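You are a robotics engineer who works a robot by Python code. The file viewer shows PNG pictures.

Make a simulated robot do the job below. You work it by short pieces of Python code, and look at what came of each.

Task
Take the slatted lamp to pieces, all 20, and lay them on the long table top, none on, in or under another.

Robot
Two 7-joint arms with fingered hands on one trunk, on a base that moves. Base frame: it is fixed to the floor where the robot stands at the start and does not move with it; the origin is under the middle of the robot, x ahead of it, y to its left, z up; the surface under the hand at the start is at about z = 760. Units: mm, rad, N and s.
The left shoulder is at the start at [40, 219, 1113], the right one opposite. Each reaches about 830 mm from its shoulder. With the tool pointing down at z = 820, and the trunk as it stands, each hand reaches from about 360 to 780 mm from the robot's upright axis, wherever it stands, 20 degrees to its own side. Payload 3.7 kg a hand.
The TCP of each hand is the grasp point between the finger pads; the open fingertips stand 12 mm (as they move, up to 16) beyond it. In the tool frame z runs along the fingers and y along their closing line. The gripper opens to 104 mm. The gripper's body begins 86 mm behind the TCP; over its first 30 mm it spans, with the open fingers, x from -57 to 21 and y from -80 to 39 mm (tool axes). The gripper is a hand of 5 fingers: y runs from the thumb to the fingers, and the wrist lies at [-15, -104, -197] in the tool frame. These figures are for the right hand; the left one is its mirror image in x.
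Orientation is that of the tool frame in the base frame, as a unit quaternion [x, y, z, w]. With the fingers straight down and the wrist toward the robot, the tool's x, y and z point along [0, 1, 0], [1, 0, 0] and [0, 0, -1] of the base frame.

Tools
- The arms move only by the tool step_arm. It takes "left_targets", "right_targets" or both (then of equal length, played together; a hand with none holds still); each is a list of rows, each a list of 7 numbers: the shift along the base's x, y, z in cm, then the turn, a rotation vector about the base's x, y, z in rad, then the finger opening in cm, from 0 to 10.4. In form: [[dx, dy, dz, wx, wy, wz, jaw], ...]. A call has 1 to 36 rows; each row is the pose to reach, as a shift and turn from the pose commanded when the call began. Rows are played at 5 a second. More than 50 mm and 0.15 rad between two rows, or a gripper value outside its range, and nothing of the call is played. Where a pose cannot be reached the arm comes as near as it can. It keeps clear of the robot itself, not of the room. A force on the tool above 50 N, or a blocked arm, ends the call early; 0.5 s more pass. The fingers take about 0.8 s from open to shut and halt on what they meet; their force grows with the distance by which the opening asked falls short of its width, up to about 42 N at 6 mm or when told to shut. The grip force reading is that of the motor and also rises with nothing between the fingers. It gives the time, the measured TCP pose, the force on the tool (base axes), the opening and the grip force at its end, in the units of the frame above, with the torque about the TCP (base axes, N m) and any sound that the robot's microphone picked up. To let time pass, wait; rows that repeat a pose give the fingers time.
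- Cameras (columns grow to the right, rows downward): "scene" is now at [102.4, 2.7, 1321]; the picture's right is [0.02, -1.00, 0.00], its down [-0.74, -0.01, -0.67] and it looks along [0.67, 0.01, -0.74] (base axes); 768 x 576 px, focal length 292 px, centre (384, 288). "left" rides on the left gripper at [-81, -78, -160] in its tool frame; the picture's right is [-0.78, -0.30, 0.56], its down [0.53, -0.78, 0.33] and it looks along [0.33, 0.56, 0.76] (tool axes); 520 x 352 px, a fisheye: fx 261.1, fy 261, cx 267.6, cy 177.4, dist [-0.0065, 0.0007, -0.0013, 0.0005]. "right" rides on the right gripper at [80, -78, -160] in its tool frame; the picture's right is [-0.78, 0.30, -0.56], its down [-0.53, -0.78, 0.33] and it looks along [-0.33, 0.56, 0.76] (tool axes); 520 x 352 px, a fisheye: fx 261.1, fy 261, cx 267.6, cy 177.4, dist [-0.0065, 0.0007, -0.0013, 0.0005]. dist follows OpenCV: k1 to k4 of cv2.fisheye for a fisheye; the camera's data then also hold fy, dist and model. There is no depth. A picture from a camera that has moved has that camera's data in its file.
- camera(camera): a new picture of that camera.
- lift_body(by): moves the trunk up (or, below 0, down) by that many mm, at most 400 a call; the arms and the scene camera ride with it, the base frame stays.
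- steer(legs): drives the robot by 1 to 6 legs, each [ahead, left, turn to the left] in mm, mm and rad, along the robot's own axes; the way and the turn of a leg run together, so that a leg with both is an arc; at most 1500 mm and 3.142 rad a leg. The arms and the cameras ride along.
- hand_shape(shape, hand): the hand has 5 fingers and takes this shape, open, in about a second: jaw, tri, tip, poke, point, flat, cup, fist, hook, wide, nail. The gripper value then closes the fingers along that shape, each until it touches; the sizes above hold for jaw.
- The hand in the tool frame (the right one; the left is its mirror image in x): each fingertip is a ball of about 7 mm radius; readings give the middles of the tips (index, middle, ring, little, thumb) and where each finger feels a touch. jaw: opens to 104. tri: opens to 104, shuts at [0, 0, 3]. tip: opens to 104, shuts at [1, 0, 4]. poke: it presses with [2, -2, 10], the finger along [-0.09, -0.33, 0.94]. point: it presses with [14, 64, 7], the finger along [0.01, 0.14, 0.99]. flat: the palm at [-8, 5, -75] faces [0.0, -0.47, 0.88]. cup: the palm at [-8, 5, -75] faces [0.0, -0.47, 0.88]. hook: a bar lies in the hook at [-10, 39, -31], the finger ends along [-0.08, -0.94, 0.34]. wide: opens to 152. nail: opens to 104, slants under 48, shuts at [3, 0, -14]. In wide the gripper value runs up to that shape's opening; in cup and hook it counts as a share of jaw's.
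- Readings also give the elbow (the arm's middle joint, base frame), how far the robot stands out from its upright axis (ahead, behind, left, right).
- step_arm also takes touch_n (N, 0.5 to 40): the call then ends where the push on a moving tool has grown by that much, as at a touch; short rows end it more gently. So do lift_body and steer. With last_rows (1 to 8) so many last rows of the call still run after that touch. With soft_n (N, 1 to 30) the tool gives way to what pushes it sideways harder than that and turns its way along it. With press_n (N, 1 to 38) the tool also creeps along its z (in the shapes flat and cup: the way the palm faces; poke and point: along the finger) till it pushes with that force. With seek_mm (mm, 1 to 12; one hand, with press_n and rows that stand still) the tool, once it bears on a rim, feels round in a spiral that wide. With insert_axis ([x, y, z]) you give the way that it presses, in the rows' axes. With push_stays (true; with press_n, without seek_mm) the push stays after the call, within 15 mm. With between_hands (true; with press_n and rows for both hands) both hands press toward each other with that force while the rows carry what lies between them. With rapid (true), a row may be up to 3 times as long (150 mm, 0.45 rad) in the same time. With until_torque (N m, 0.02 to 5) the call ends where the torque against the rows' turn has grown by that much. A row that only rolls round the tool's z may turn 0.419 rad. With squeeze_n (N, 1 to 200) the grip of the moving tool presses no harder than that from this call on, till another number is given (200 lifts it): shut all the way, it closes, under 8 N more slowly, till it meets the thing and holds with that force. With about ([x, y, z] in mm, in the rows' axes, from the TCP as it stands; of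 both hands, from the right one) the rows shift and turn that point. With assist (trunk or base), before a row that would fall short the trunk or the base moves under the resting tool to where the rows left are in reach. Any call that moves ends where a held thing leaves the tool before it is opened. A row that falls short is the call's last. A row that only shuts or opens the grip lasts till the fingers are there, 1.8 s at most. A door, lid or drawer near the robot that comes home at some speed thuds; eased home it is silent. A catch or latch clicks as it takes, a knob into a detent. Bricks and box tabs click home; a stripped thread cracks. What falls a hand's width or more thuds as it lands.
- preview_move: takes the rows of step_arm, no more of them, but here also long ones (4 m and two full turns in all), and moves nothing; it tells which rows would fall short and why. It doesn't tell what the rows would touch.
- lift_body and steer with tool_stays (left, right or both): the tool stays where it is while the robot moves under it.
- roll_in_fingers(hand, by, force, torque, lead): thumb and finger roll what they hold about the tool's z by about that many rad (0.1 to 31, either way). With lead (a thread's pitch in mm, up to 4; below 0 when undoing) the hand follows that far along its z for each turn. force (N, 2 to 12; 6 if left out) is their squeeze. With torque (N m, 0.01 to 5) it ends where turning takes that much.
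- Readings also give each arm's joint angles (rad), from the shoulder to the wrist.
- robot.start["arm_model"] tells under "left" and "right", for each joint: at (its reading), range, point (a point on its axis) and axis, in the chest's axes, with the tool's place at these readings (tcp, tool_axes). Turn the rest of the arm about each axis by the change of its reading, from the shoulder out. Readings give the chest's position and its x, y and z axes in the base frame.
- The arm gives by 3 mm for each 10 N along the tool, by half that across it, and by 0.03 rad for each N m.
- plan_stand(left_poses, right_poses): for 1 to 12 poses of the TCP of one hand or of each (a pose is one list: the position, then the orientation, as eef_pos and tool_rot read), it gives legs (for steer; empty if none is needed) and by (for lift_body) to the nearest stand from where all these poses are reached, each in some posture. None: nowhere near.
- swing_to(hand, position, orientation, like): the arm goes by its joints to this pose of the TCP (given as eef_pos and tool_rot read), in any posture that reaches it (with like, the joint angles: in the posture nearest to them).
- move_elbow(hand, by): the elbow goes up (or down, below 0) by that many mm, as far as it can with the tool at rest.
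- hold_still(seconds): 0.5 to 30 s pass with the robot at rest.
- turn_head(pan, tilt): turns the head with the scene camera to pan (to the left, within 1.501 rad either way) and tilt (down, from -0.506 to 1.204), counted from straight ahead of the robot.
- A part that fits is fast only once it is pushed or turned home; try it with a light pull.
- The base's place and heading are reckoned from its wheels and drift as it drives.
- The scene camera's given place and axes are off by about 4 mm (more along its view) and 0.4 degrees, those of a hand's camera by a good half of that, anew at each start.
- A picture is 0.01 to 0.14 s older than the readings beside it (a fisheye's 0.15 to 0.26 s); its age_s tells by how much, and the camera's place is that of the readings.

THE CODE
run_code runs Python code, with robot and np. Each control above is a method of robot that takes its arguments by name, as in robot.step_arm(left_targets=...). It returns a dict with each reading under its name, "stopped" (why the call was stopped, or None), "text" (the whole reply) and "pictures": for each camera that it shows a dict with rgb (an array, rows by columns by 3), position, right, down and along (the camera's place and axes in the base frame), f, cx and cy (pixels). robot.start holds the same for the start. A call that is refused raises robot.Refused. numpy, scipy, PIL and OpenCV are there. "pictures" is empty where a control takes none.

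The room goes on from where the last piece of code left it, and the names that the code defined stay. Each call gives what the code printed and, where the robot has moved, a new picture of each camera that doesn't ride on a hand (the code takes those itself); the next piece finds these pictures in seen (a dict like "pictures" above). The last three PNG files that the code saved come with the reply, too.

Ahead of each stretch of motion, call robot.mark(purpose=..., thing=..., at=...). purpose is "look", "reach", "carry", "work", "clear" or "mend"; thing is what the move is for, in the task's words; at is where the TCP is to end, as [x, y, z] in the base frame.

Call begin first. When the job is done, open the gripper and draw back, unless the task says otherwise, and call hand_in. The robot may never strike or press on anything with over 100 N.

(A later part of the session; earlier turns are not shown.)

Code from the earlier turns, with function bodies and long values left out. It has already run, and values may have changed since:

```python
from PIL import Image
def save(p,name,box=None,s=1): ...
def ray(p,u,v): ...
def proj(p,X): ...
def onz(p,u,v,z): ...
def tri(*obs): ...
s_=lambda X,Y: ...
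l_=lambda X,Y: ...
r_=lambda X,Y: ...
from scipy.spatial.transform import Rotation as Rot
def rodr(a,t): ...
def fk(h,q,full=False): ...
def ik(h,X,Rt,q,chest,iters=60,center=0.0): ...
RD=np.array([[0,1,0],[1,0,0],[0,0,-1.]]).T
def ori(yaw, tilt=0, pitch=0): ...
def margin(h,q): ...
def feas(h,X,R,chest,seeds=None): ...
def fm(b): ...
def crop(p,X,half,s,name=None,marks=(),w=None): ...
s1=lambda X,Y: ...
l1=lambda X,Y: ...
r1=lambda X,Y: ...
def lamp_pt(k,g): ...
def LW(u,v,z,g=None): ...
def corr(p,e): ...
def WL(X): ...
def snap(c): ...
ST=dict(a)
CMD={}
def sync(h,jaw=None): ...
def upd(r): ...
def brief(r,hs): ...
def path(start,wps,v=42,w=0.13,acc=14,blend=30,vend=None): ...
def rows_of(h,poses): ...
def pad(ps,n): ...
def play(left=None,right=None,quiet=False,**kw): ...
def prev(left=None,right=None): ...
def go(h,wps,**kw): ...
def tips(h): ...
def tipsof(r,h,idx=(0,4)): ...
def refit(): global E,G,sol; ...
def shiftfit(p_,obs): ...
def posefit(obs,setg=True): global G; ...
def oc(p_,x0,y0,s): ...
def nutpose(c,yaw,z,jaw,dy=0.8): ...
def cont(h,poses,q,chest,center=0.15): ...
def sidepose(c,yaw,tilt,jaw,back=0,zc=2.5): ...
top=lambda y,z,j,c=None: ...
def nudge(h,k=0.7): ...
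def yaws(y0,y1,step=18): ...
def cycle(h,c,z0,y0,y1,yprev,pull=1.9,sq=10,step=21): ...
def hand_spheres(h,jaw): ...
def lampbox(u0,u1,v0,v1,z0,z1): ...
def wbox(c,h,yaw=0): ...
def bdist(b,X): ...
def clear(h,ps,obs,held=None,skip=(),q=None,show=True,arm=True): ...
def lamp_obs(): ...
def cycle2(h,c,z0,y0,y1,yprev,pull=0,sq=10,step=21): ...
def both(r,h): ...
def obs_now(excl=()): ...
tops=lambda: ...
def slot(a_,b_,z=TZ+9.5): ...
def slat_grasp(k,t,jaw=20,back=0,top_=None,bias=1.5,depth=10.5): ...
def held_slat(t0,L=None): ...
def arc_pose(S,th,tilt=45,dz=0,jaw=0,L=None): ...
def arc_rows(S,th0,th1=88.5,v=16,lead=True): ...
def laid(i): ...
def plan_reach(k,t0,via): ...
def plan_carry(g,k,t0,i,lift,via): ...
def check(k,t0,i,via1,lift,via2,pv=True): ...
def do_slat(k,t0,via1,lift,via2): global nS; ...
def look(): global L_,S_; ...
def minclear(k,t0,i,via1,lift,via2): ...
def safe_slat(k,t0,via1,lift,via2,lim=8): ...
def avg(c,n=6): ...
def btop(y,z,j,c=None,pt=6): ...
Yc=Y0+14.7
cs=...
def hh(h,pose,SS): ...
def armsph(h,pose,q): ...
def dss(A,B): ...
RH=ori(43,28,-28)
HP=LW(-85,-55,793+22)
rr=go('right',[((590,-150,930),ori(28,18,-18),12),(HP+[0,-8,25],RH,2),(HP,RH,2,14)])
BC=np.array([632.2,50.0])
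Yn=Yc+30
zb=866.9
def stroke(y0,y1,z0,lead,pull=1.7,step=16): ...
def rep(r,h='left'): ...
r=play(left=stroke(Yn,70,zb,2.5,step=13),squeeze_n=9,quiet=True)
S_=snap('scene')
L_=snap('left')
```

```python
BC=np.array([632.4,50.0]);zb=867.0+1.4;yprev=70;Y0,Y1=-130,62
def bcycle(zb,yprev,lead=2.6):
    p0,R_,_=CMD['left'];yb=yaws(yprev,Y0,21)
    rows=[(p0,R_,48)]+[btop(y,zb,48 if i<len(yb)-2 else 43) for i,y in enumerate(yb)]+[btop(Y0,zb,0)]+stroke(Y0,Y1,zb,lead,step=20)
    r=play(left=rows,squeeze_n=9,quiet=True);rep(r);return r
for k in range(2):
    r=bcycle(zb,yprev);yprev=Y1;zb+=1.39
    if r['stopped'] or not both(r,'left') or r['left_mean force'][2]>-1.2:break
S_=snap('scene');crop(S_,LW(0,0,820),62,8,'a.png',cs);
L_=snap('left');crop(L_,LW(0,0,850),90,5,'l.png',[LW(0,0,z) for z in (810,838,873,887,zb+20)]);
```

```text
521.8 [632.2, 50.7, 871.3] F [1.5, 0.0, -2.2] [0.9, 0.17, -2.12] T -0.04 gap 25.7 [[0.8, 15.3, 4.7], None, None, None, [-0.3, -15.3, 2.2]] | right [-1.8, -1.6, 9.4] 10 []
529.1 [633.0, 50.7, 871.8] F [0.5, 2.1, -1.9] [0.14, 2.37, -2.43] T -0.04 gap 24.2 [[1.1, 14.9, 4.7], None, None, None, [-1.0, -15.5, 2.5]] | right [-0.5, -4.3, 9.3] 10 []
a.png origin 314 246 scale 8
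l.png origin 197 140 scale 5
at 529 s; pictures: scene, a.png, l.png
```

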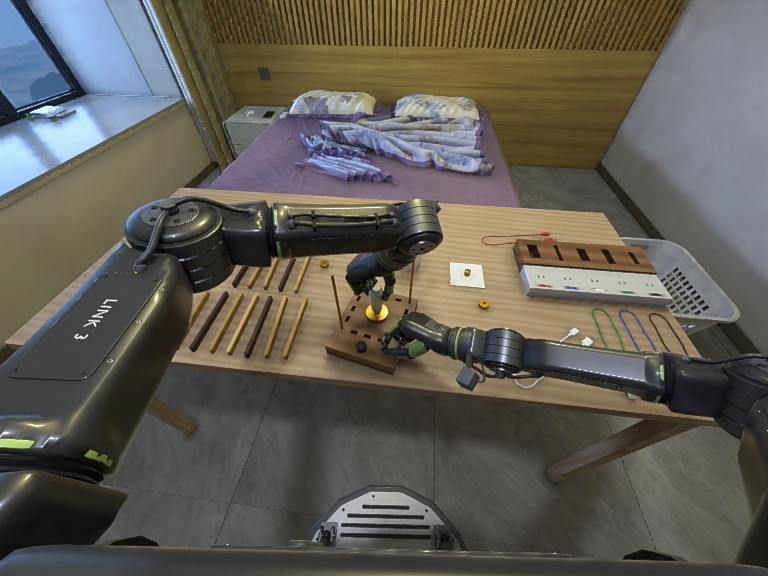

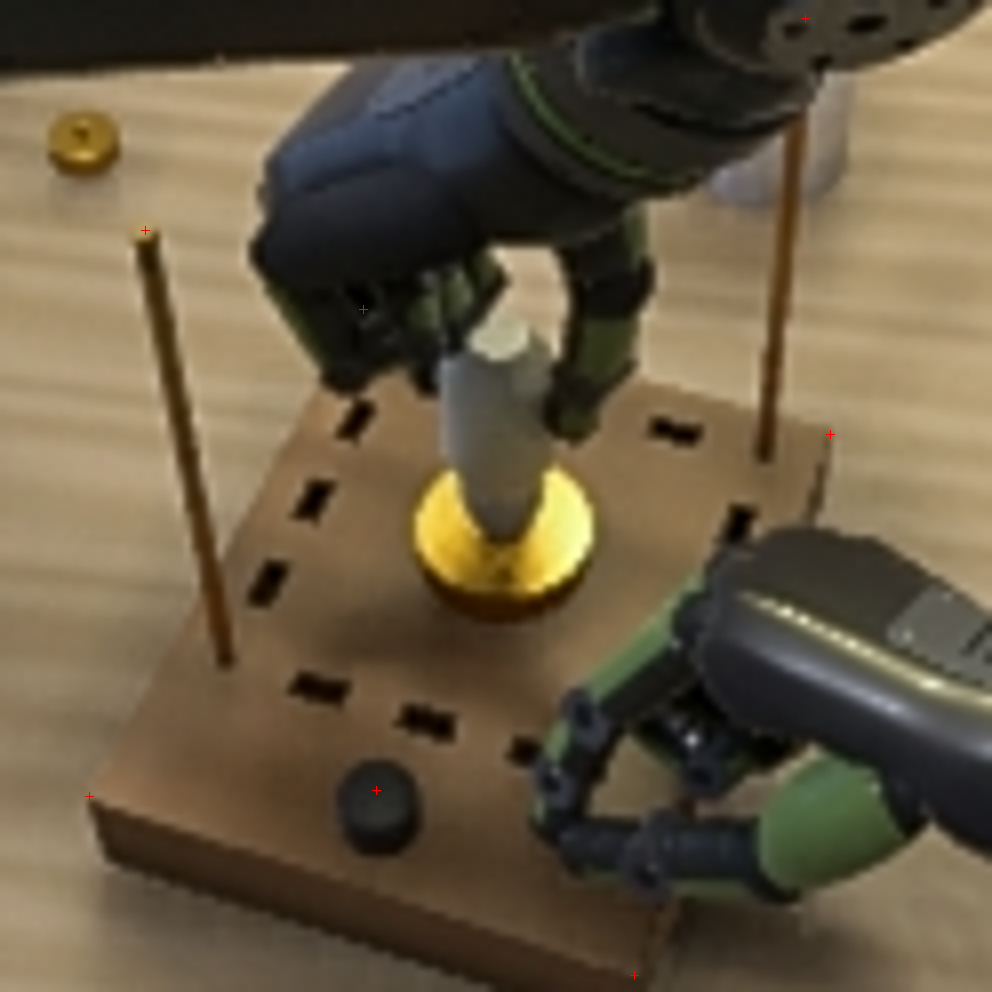

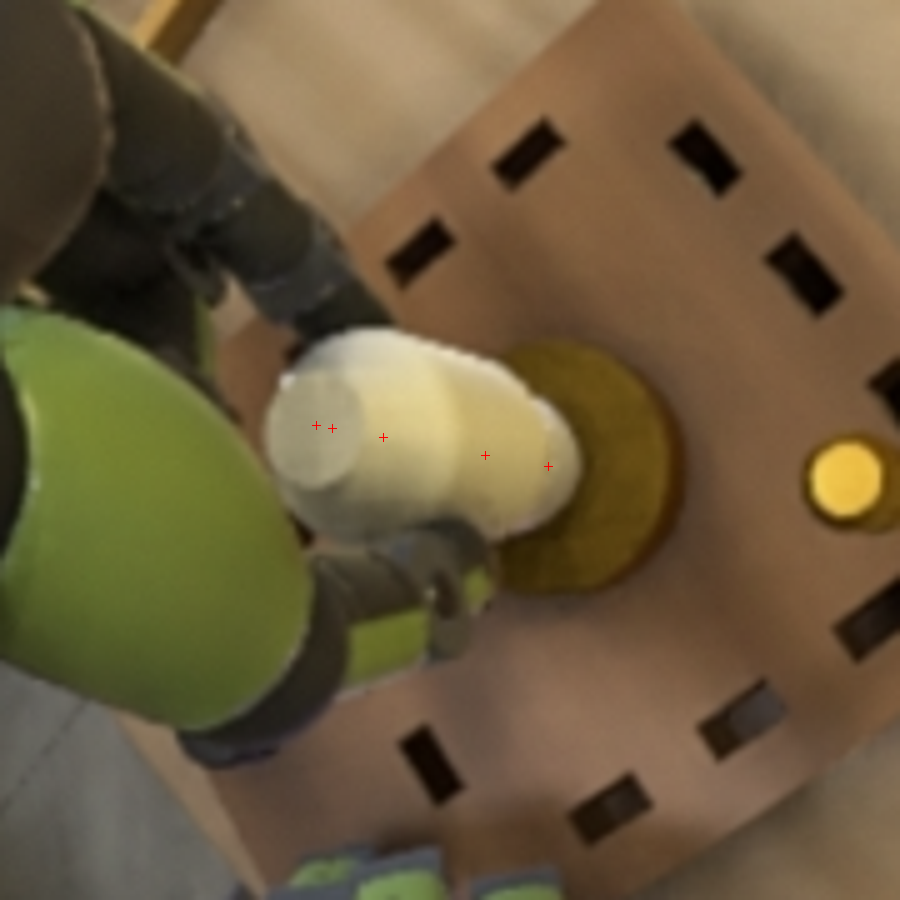

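```python
BC=np.array([632.5,50.2])
for k in range(3):
    r=bcycle(zb,yprev);yprev=Y1;zb+=1.39
    if r['stopped'] or not both(r,'left') or r['left_mean force'][2]>-1.2:break
print(zb,r['left_joint angles'],r['chest position'])
S_=snap('scene');crop(S_,LW(0,0,820),62,8,'a.png',cs);
L_=snap('left');crop(L_,LW(0,0,850),90,5,'l.png',[LW(0,0,z) for z in (810,838,873,887,zb+20)]);
```

```text
537.0 [632.2, 50.2, 871.8] F [1.4, -0.5, -2.3] [1.29, -1.17, -2.16] T -0.03 gap 26.0 [[-1.1, 16.3, 3.5], None, None, None, [0.9, -15.9, 3.3]] | right [-0.7, -3.0, 10.0] 10 []
544.8 [631.6, 51.1, 875.0] F [1.7, 0.1, -2.7] [0.4, 0.12, -2.21] T 0.01 gap 28.8 [[0.0, 15.3, 3.7], None, None, None, [0.4, -16.2, 1.8]] | right [-1.9, -1.9, 9.4] 10 []
552.9 [631.0, 50.3, 876.8] F [0.0, 0.2, 0.0] [-0.41, 0.57, -0.27] T 0.03 gap 27.8 [[0.4, 15.3, 4.5], None, None, None, [-1.2, -15.2, 1.7]] | right [-0.9, -1.7, 8.6] 10 []
875.3499999999999 [1.569, 0.119, -1.709, 1.431, 1.225, -1.831, 2.374] [130.8, 23.7, 1126.5]
a.png origin 314 247 scale 8
l.png origin 200 141 scale 5
at 553 s; pictures: scene, a.png, l.png
```

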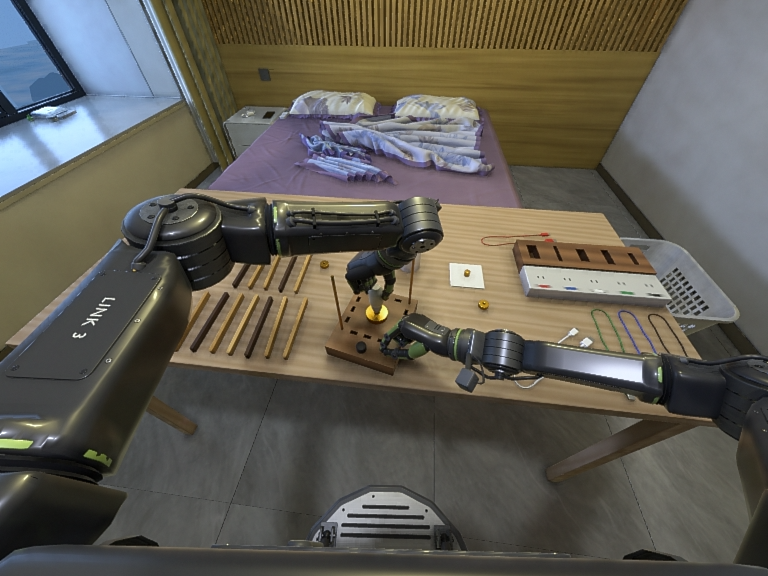

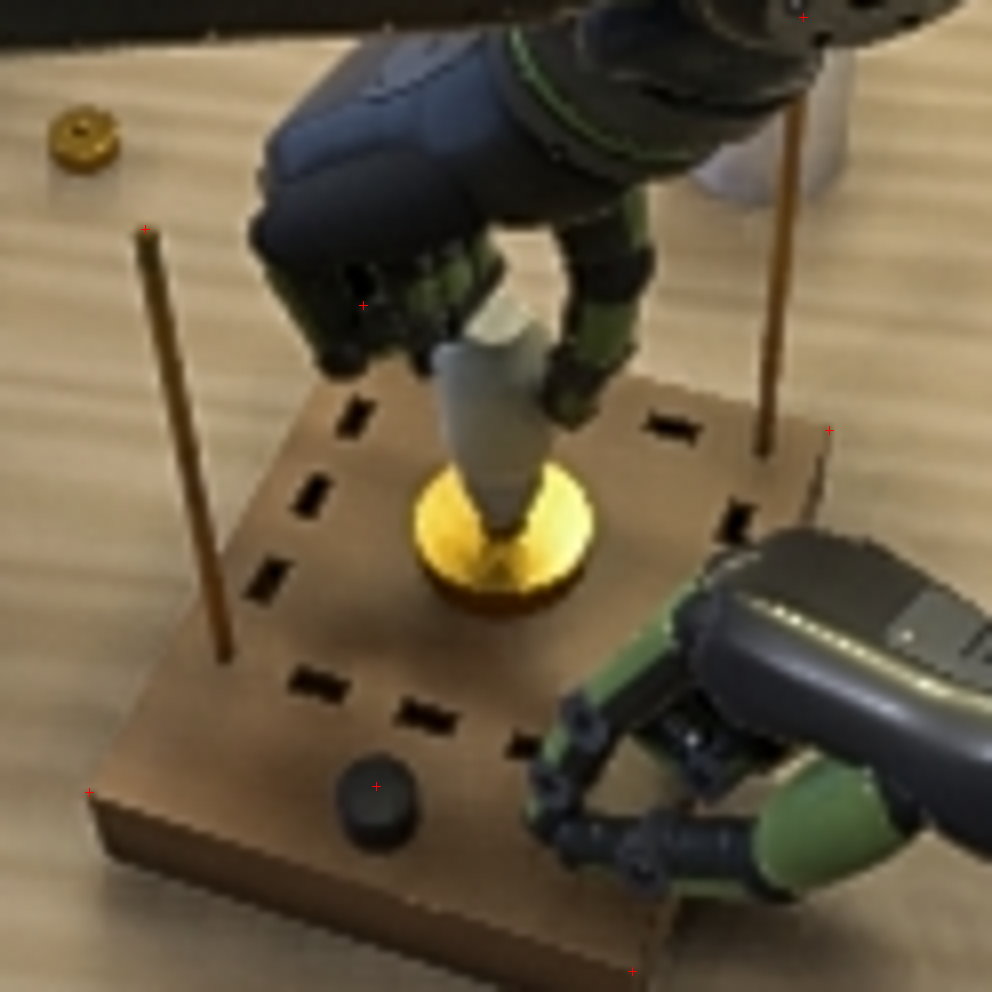

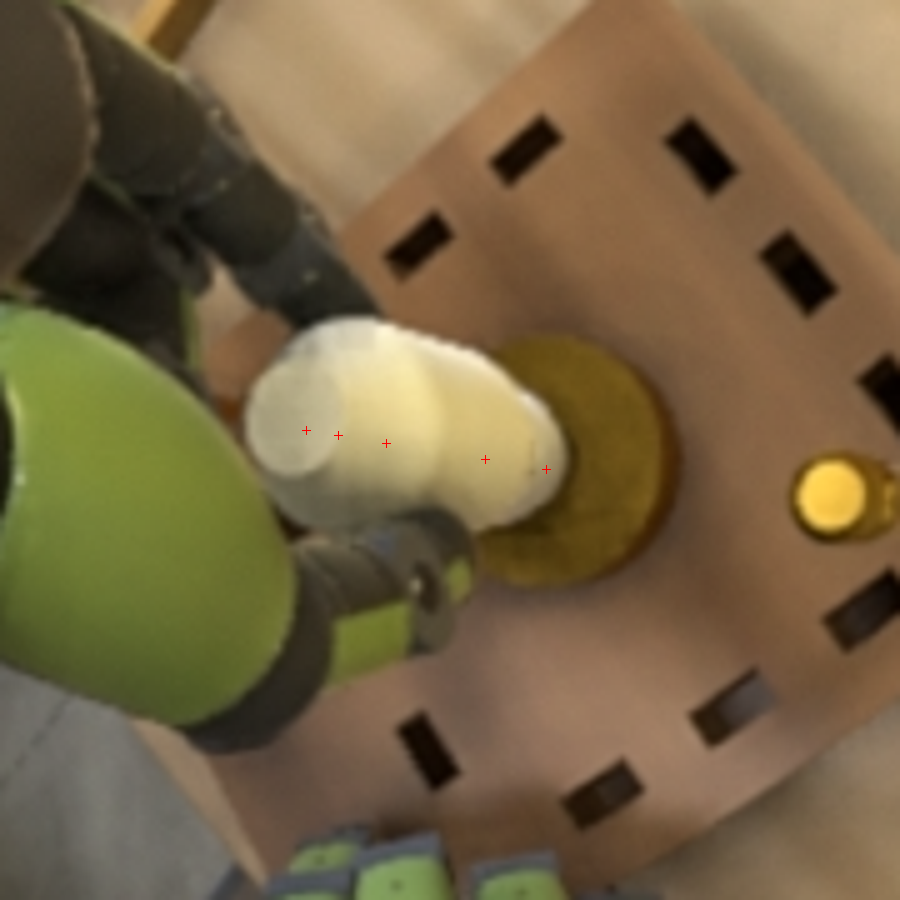

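```python
def bori(y,t,pt=6):return Rot.from_euler('z',y,degrees=True).as_matrix()@RD@Rot.from_euler('y',t,degrees=True).as_matrix()@Rot.from_euler('x',pt,degrees=True).as_matrix()
p0,R0,_=CMD['left']
ax=R0.T@np.array([0,0,-1.]);heldB=np.array([[*(np.array([0,0,3.])+ax*d),r_] for d,r_ in ((-8,16),(10,16),(25,16),(45,11),(66,8))])
BP=np.array([812,88,0.]);RB=bori(-92,52)
def bpose(z,dx=0,j=0):return (BP+[dx,0,z]-RB@np.array([0,0,3.]),RB,j)
car=go('left',[(p0+[0,0,28],None,0,10),(p0+[12,4,72],bori(45,0),0),((745,85,945),bori(-45,22),0),(bpose(850,12)[0],RB,0),(bpose(812,12)[0],RB,0,14)],w=0.135)
ob=obs_now(('bulb',))
_,q=clear('left',car[3:],ob,held=heldB)
clear('left',[bpose(777,0,46)],ob,q=q,skip=())
A,_=armsph('right',CMD['right'],np.array(ST['right_joint angles']));q=np.array(ST['left_joint angles']);m=[]
for ps in car:B,q=armsph('left',ps,q);m.append(round(dss(A,B)))
print(m)
prev(left=car+[bpose(777)]);
```

```text
clear 26 [((-11.9, 19, 18), 'rodA'), ((2.4, 25, 'held'), 'table'), ((19.3, 0, 'held'), 'sock'), ((44.3, 0, 'held'), 'base'), ((46.8, 21, 11), 'tube'), ((47.0, 0, 7), 'rodB')] jm 0.17 ikerr 0.0
clear 1 [((6.6, 0, 0), 'table'), ((13.3, 0, 18), 'base'), ((16.3, 0, 18), 'rodA'), ((42.6, 0, 2), 'tube'), ((44.4, 0, 14), 'sock'), ((58.1, 0, 5), 'nutA')] jm 0.8 ikerr 0.0
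[54, 59, 63, 69, 80, 94, 101, 107, 113, 120, 127, 133, 140, 147, 154, 155, 154, 154, 142, 126, 113, 104, 103, 112, 125, 130, 131, 128, 127]
preview 30 rows: every row is in reach
left fingertips at the last pose, as now bent (base frame): [[813.0, 68.0, 773.0], [768.0, 85.0, 820.0], [773.0, 87.0, 838.0], [777.0, 86.0, 850.0], [811.0, 109.0, 778.0]]
at 553 s; pictures: scene
```

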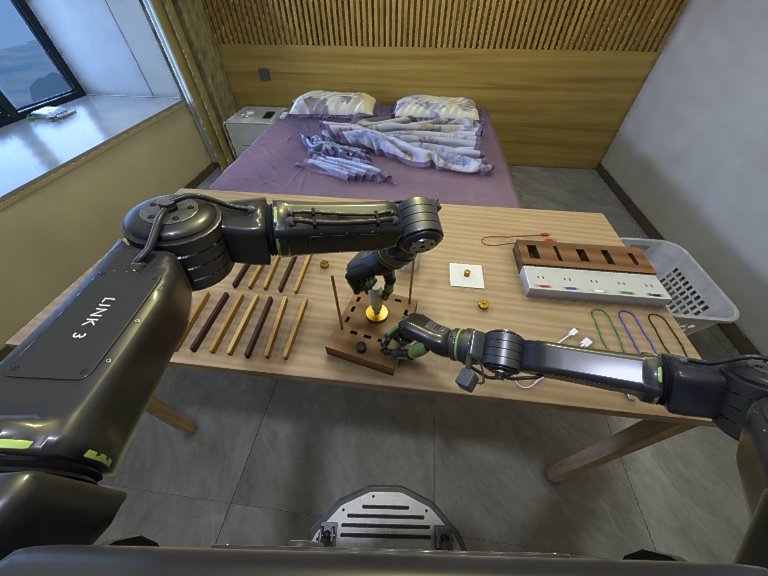

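```python
BP=np.array([835,112,0.]);RB=bori(-108,50);bd=np.array([np.cos(np.radians(-18)),np.sin(np.radians(-18)),0])
def bpose(z,dx=0,j=0):return (BP+bd*dx+[0,0,z]-RB@np.array([0,0,3.]),RB,j)
car=go('left',[(p0+[0,0,28],None,0,10),(p0+[12,4,72],bori(45,0),0),((775,100,935),bori(-75,12),0),(bpose(850,14)[0],bori(-108,44),0),(bpose(815,14)[0],RB,0,14)],w=0.135)
_,q=clear('left',car[3:],ob,held=heldB)
clear('left',[bpose(777,0,46)],ob,q=q,skip=())
prev(left=car+[bpose(777)]);
```

```text
clear 28 [((3.6, 27, 'held'), 'table'), ((15.7, 0, 13), 'rodA'), ((19.7, 0, 'held'), 'sock'), ((44.7, 0, 'held'), 'base'), ((47.1, 0, 7), 'rodB'), ((65.6, 27, 18), 's5')] jm 0.17 ikerr 0.0
clear 1 [((6.6, 0, 0), 'table'), ((27.5, 0, 6), 'nutA'), ((27.6, 0, 18), 's5'), ((32.3, 0, 3), 'base'), ((39.0, 0, 18), 's6'), ((54.6, 0, 18), 's0')] jm 0.63 ikerr 0.0
preview 32 rows: every row is in reach
left fingertips at the last pose, as now bent (base frame): [[830.0, 92.0, 773.0], [793.0, 120.0, 822.0], [799.0, 121.0, 839.0], [803.0, 119.0, 851.0], [839.0, 132.0, 778.0]]
at 553 s; pictures: scene
```

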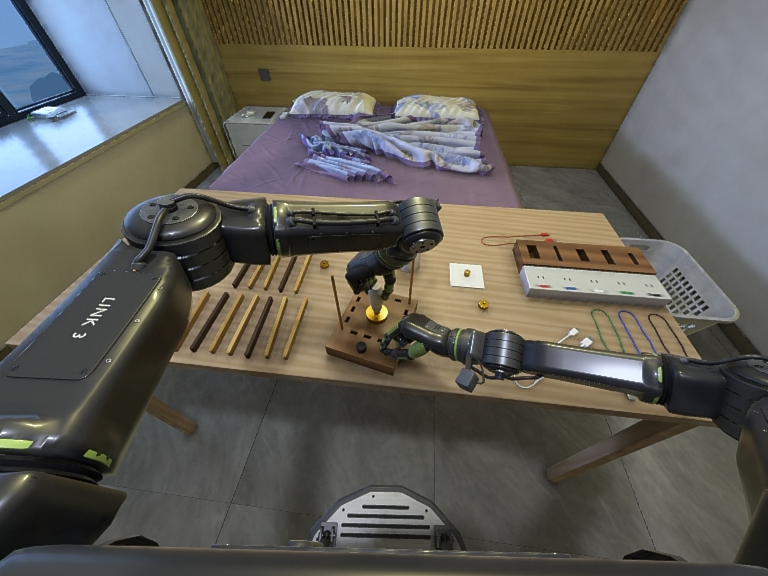

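```python
car=go('left',[(p0+[0,0,28],None,0,10),(p0+[12,4,72],bori(45,0),0),((775,100,935),bori(-75,12),0),(bpose(860,14)[0],bori(-108,44),0),(bpose(830,14)[0],RB,0,14)],w=0.135)
robot.mark(purpose='carry',thing='bulb',at=list(bpose(777)[0]))
r=play(left=car+[car[-1]])
S_=avg('scene');L_=snap('left');R_=avg('right')
pc=np.array(r['left_eef_pos'])+RB@np.array([0,0,3.]);axw=RB@ax
crop(S_,LW(0,0,820),62,8,'a.png',cs);
crop(L_,pc+axw*30,110,4,'l.png',[pc+axw*d for d in (-20,0,30,50,60,70,80)]);
save(R_,'r.png',None,2)
```

```text
t 560.4 stopped None
  left pos [844.4, 107.7, 831.1] err [-1.6 -0.4 -0.8] aerr [ 0.3 -0.2  0.1] F [-0.9, 0.2, -0.5] T [0.02, 0.02, 0.01] gap 27.8 gf 8.5
   tips [-1.3, 19.9, 4.2] [-1.1, -21.0, 2.8] q [1.171, 0.342, -1.185, 0.801, 1.88, -0.717, -2.112] elbow [454.2, 332.0, 1012.5]
  > left_touch: [[0.1, 15.9, 3.9], -, -, -, [-1.0, -15.1, 2.2]]
  > right_still pressing with: 10
  > left joints allow a turn about the tool's z of: [1.92, -6.283]
a.png origin 314 246 scale 8
l.png origin 183 120 scale 4
at 560 s; pictures: scene, a.png, l.png, r.png
```

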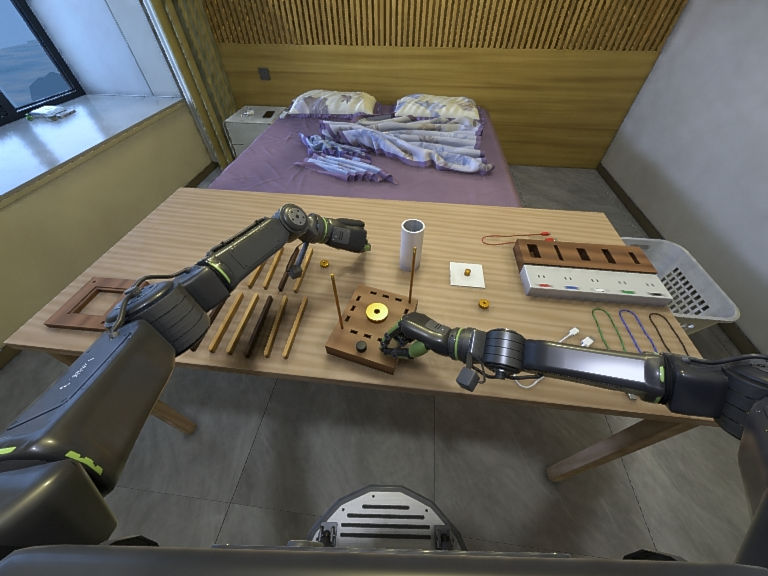

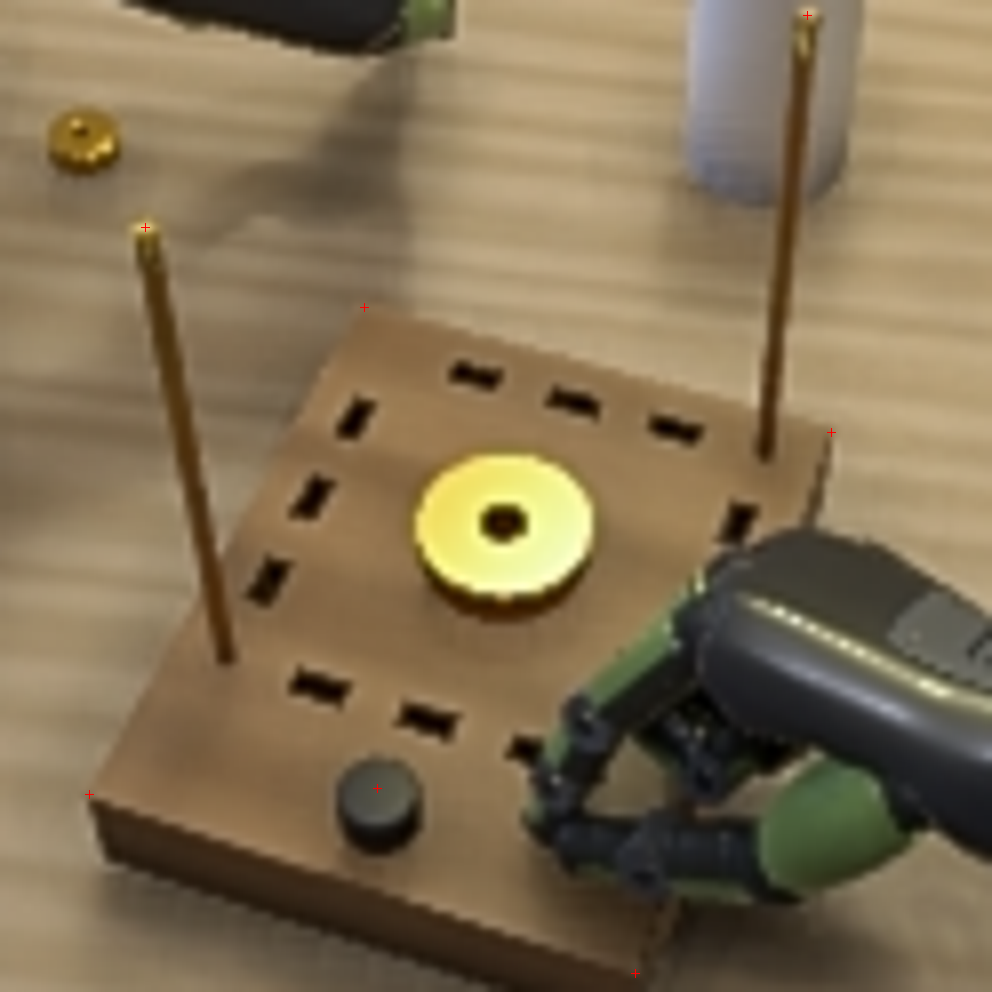

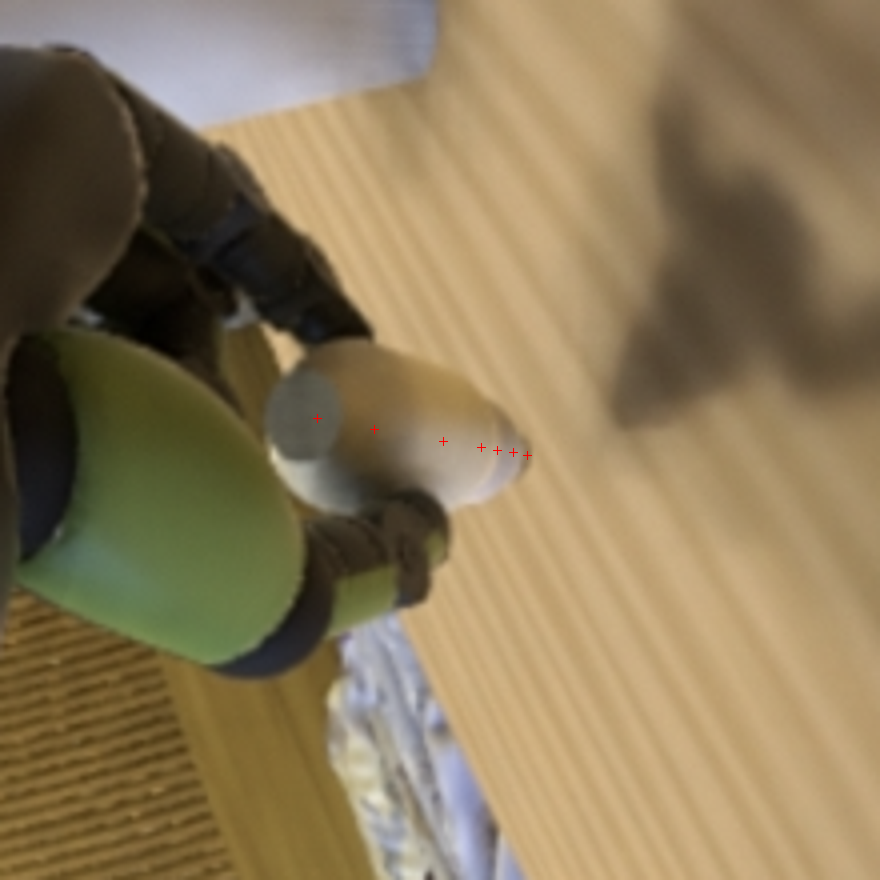

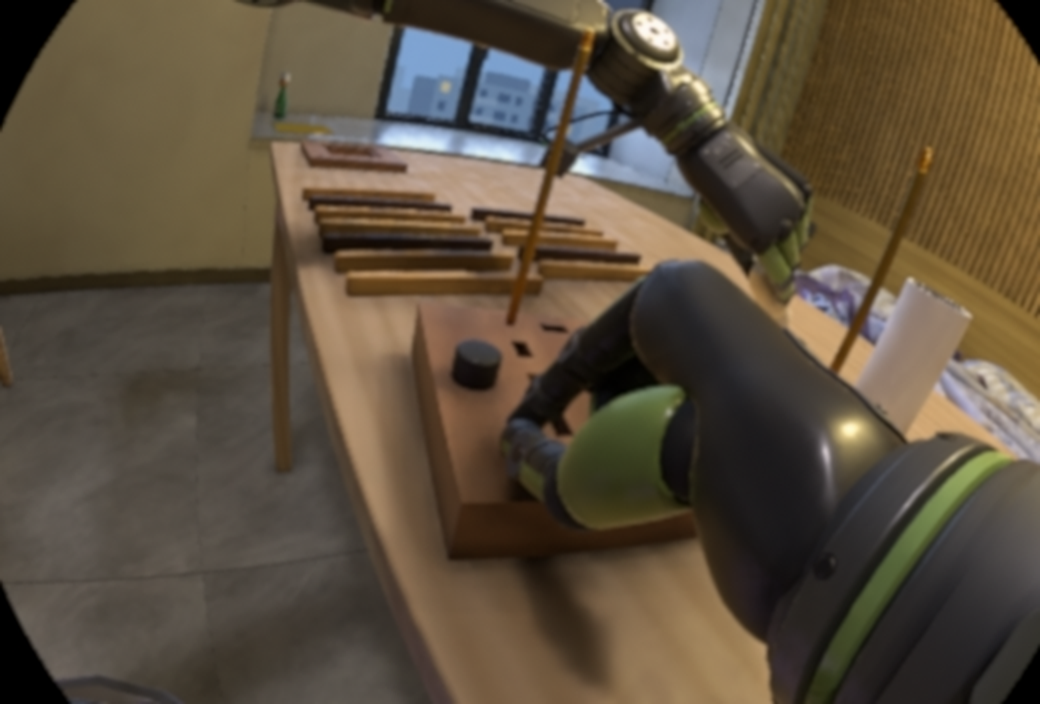

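```python
Lb=68.;arc=[]
for z in (806,800,794,788,783):
    h=z-761-5.5;arc.append((bpose(z,14-(np.sqrt(Lb**2-min(h,43.7)**2)-52.1))[0],RB,0,7))
r=play(left=go('left',arc,v=10,blend=4)+[arc[-1][:3]]);print(r.get('left_touch'))
L_=snap('left');pc=np.array(r['left_eef_pos'])+RB@np.array([0,0,3.])
crop(L_,pc+bd*15,110,4,'l.png',[pc+bd*d for d in (-20,0,30,50,60,70)]);
```

```text
t 562.7 stopped None
  left pos [832.5, 111.3, 784.2] err [-0.4 -1.1 -0.7] aerr [ 0.3 -0.2  0.1] F [-0.7, 0.3, -0.1] T [-0.02, 0.02, -0.01] gap 26.6 gf 8.5
   tips [0.1, 19.8, 4.2] [1.3, -21.2, 3.3] q [1.079, 0.333, -1.162, 0.771, 1.915, -0.674, -2.227] elbow [442.1, 329.7, 988.5]
  > left_touch: [[0.4, 16.0, 4.1], -, -, -, [-0.2, -14.9, 3.2]]
  > right_still pressing with: 10
  > left joints allow a turn about the tool's z of: [2.967, -1.745]
[[0.4, 16.0, 4.1], None, None, None, [-0.2, -14.9, 3.2]]
l.png origin 164 123 scale 4
at 563 s; pictures: scene, l.png
```

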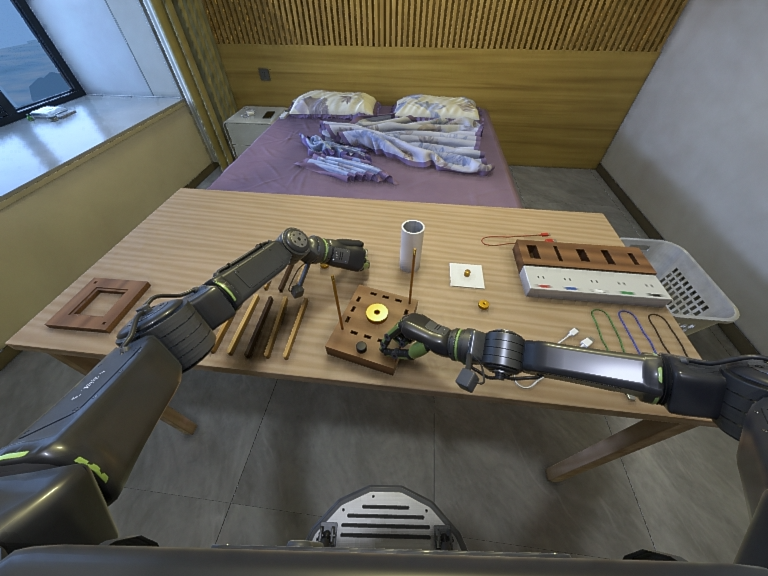

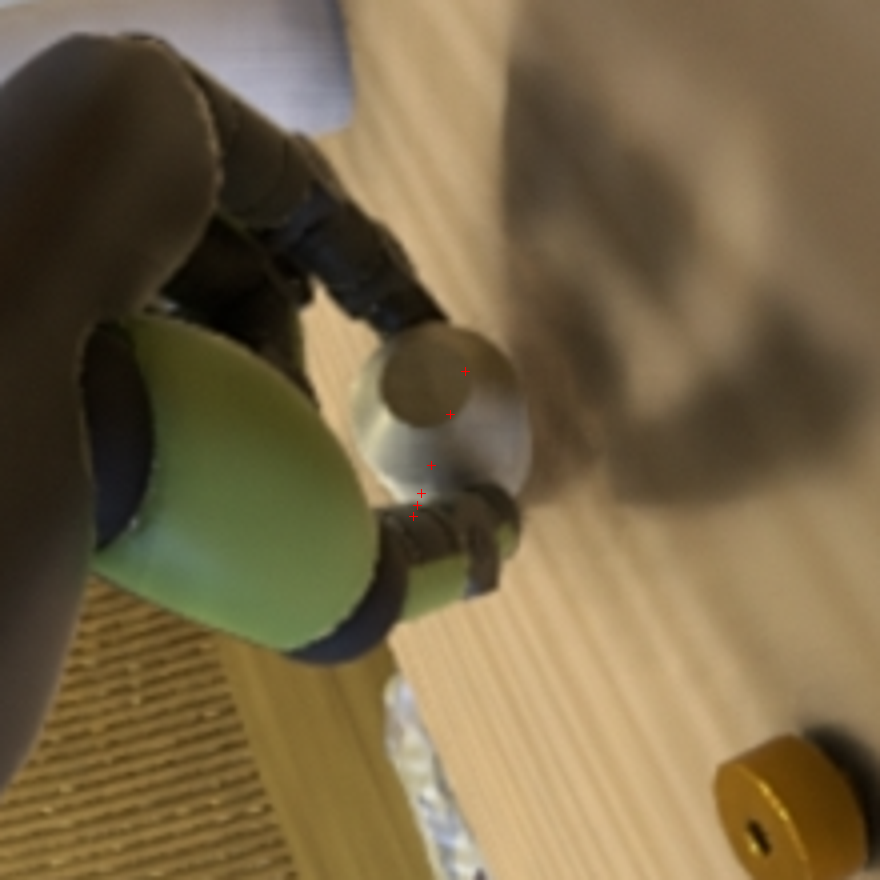

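```python
p0,R_,_=CMD['left']
r=upd(robot.step_arm(left_targets=rows_of('left',go('left',[(p0+[0,0,-10],None,0)],v=2)),touch_n=2.5));sync('left',0);brief(r,['left'])
L_=snap('left');pc=np.array(r['left_eef_pos'])+RB@np.array([0,0,3.]);print(pc)
crop(L_,pc+bd*15,110,4,'l.png',[pc+bd*d for d in (-20,0,30,50,60,70)]);
R_=avg('right');crop(R_,pc,50,8,'r.png',[pc+bd*d for d in (-20,0,30,50,60,70)]);
```

```text
t 564.4 stopped stopped in row 5 (left hand): the force on the tool changed by as much as was asked; the commanded pose now lies on the row's line, as far along as the tool got
  left pos [834.2, 112.2, 777.3] err [0. 0. 0.] aerr [0. 0. 0.] F [0.9, -0.2, 0.7] T [-0.01, -0.01, 0.0] gap 27.0 gf 9.0
   tips [-0.2, 19.1, 4.4] [-0.2, -19.8, 2.9] q [1.066, 0.319, -1.147, 0.744, 1.92, -0.677, -2.258] elbow [439.8, 323.4, 988.8]
  > left_touch: [[0.2, 15.1, 4.0], -, -, -, [0.2, -15.1, 2.6]]
  > right_still pressing with: 10
  > left joints allow a turn about the tool's z of: [2.967, -1.745]
  > stopped in row 5 (left hand): the force on the tool changed by as much as was asked; the commanded pose now lies on the row's line, as far along as the tool got
[836.47058465 111.79196552 775.38220094]
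l.png origin 162 126 scale 4
r.png origin 316 118 scale 8
at 564 s; pictures: scene, l.png, r.png
```

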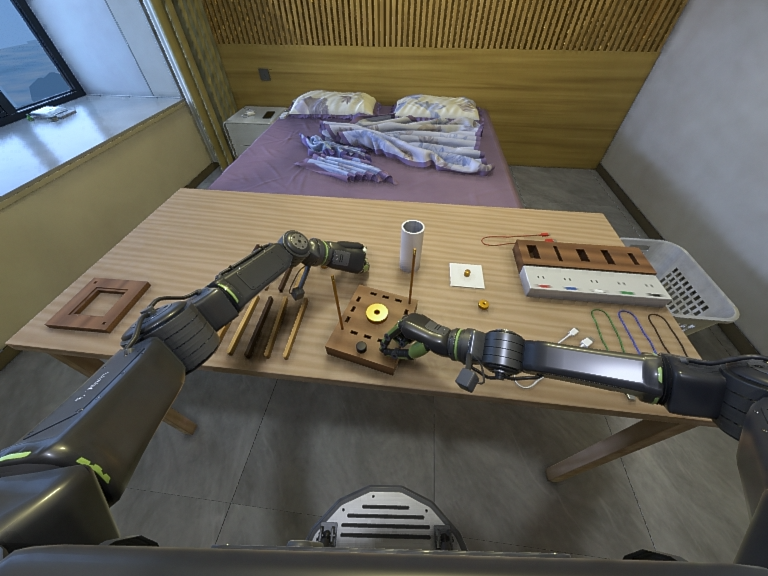

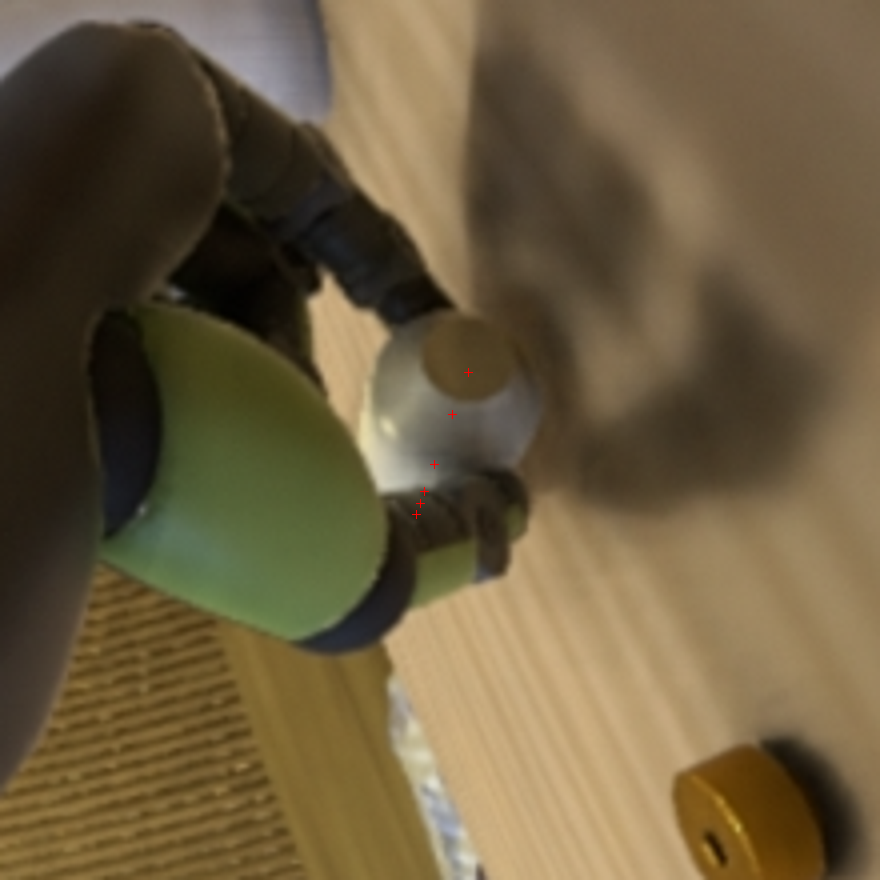

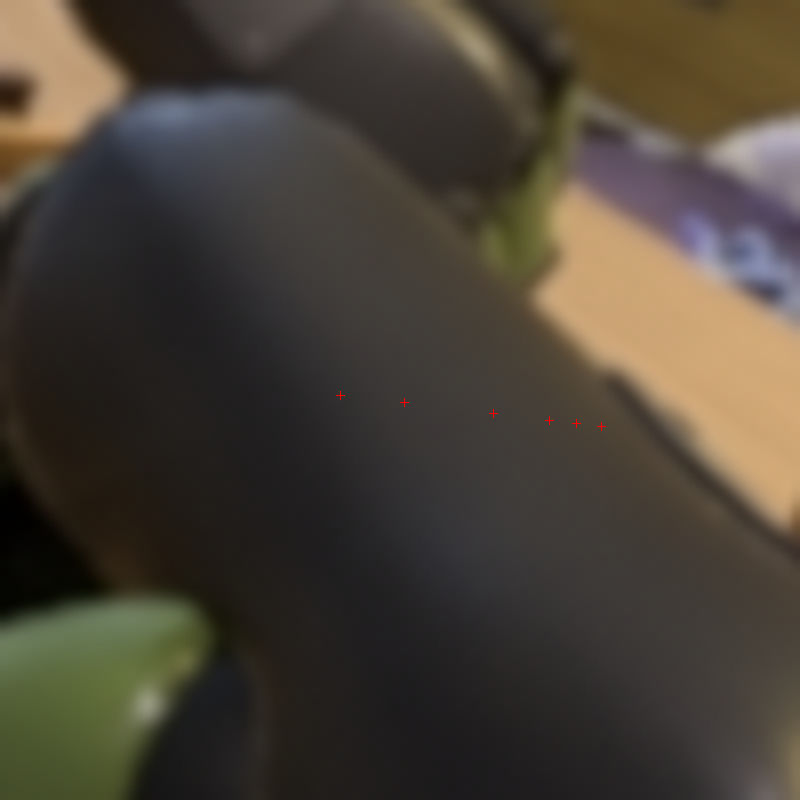

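```python
p0,R_,_=CMD['left'];robot.mark(purpose='clear',thing='bulb',at=list(p0+[0,0,60]))
r=play(left=[(p0,R_,j) for j in (28,32,36,41,46,48,48)]);print(r.get('left_touch'))
import time
L1=snap('left');time.sleep(1.0);L2=snap('left')
a1=crop(L1,pc+bd*15,70,5,None,[pc+bd*d for d in (-20,0,30)])[0];a2=crop(L2,pc+bd*15,70,5,None,[pc+bd*d for d in (-20,0,30)])[0]
Image.fromarray(np.hstack([a1,a2])).save('l.png')
```

```text
t 566.7 stopped None
  left pos [832.2, 112.1, 776.6] err [-2.  -0.1 -0.7] aerr [0. 0. 0.] F [-0.1, -0.5, -0.3] T [0.03, 0.0, -0.03] gap 47.8 gf 0.0
   tips [0.7, 30.5, 4.0] [-0.4, -31.7, 2.7] q [1.066, 0.319, -1.148, 0.745, 1.92, -0.675, -2.257] elbow [439.8, 323.4, 988.8]
  > left_mean force: [0.05, -0.02, 0.31]
  > right_mean force: [-0.68, -2.53, 9.43]
  > right_still pressing with: 10
  > left joints allow a turn about the tool's z of: [2.967, -1.745]
None
None origin 203 168 scale 5
None origin 203 168 scale 5
at 567 s; pictures: scene, l.png
```

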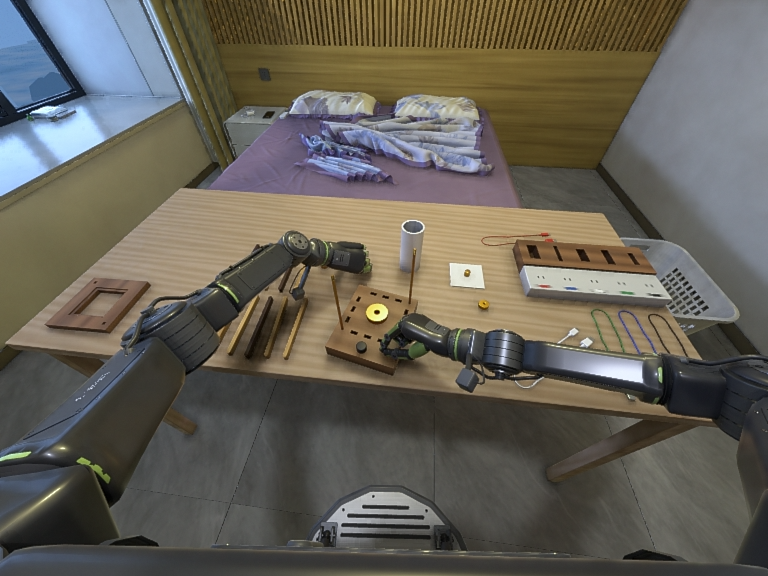

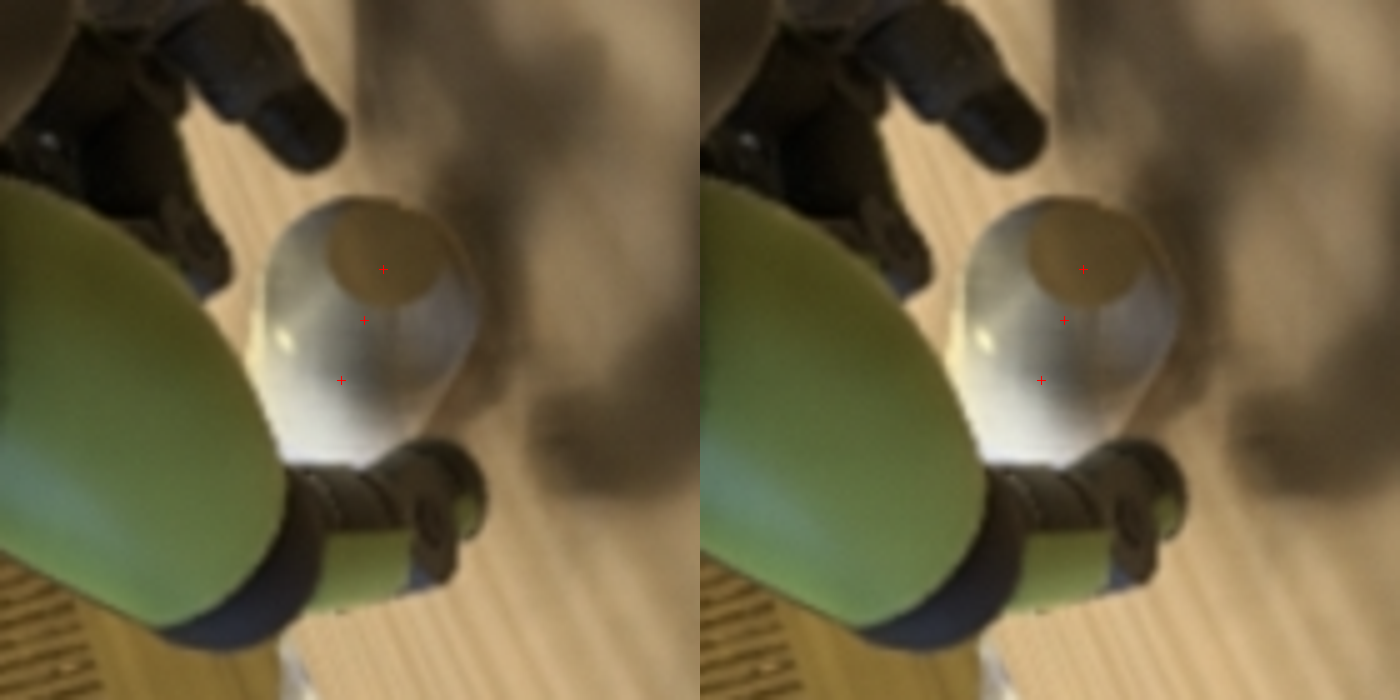

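```python
R_=avg('right',10);S_=avg('scene',10)
KP=LW(-92.3,0.5,801)
crop(R_,KP,30,14,'r.png',[LW(-92.3,0.5,z) for z in (793,809.4)]);
crop(S_,(790,-191,775),26,16,'a.png');
crop(S_,LW(-45,0,800),34,14,'b.png');
```

```text
r.png origin 207 155 scale 14
a.png origin 441 248 scale 16
b.png origin 335 295 scale 14
at 567 s; pictures: r.png, a.png, b.png
```

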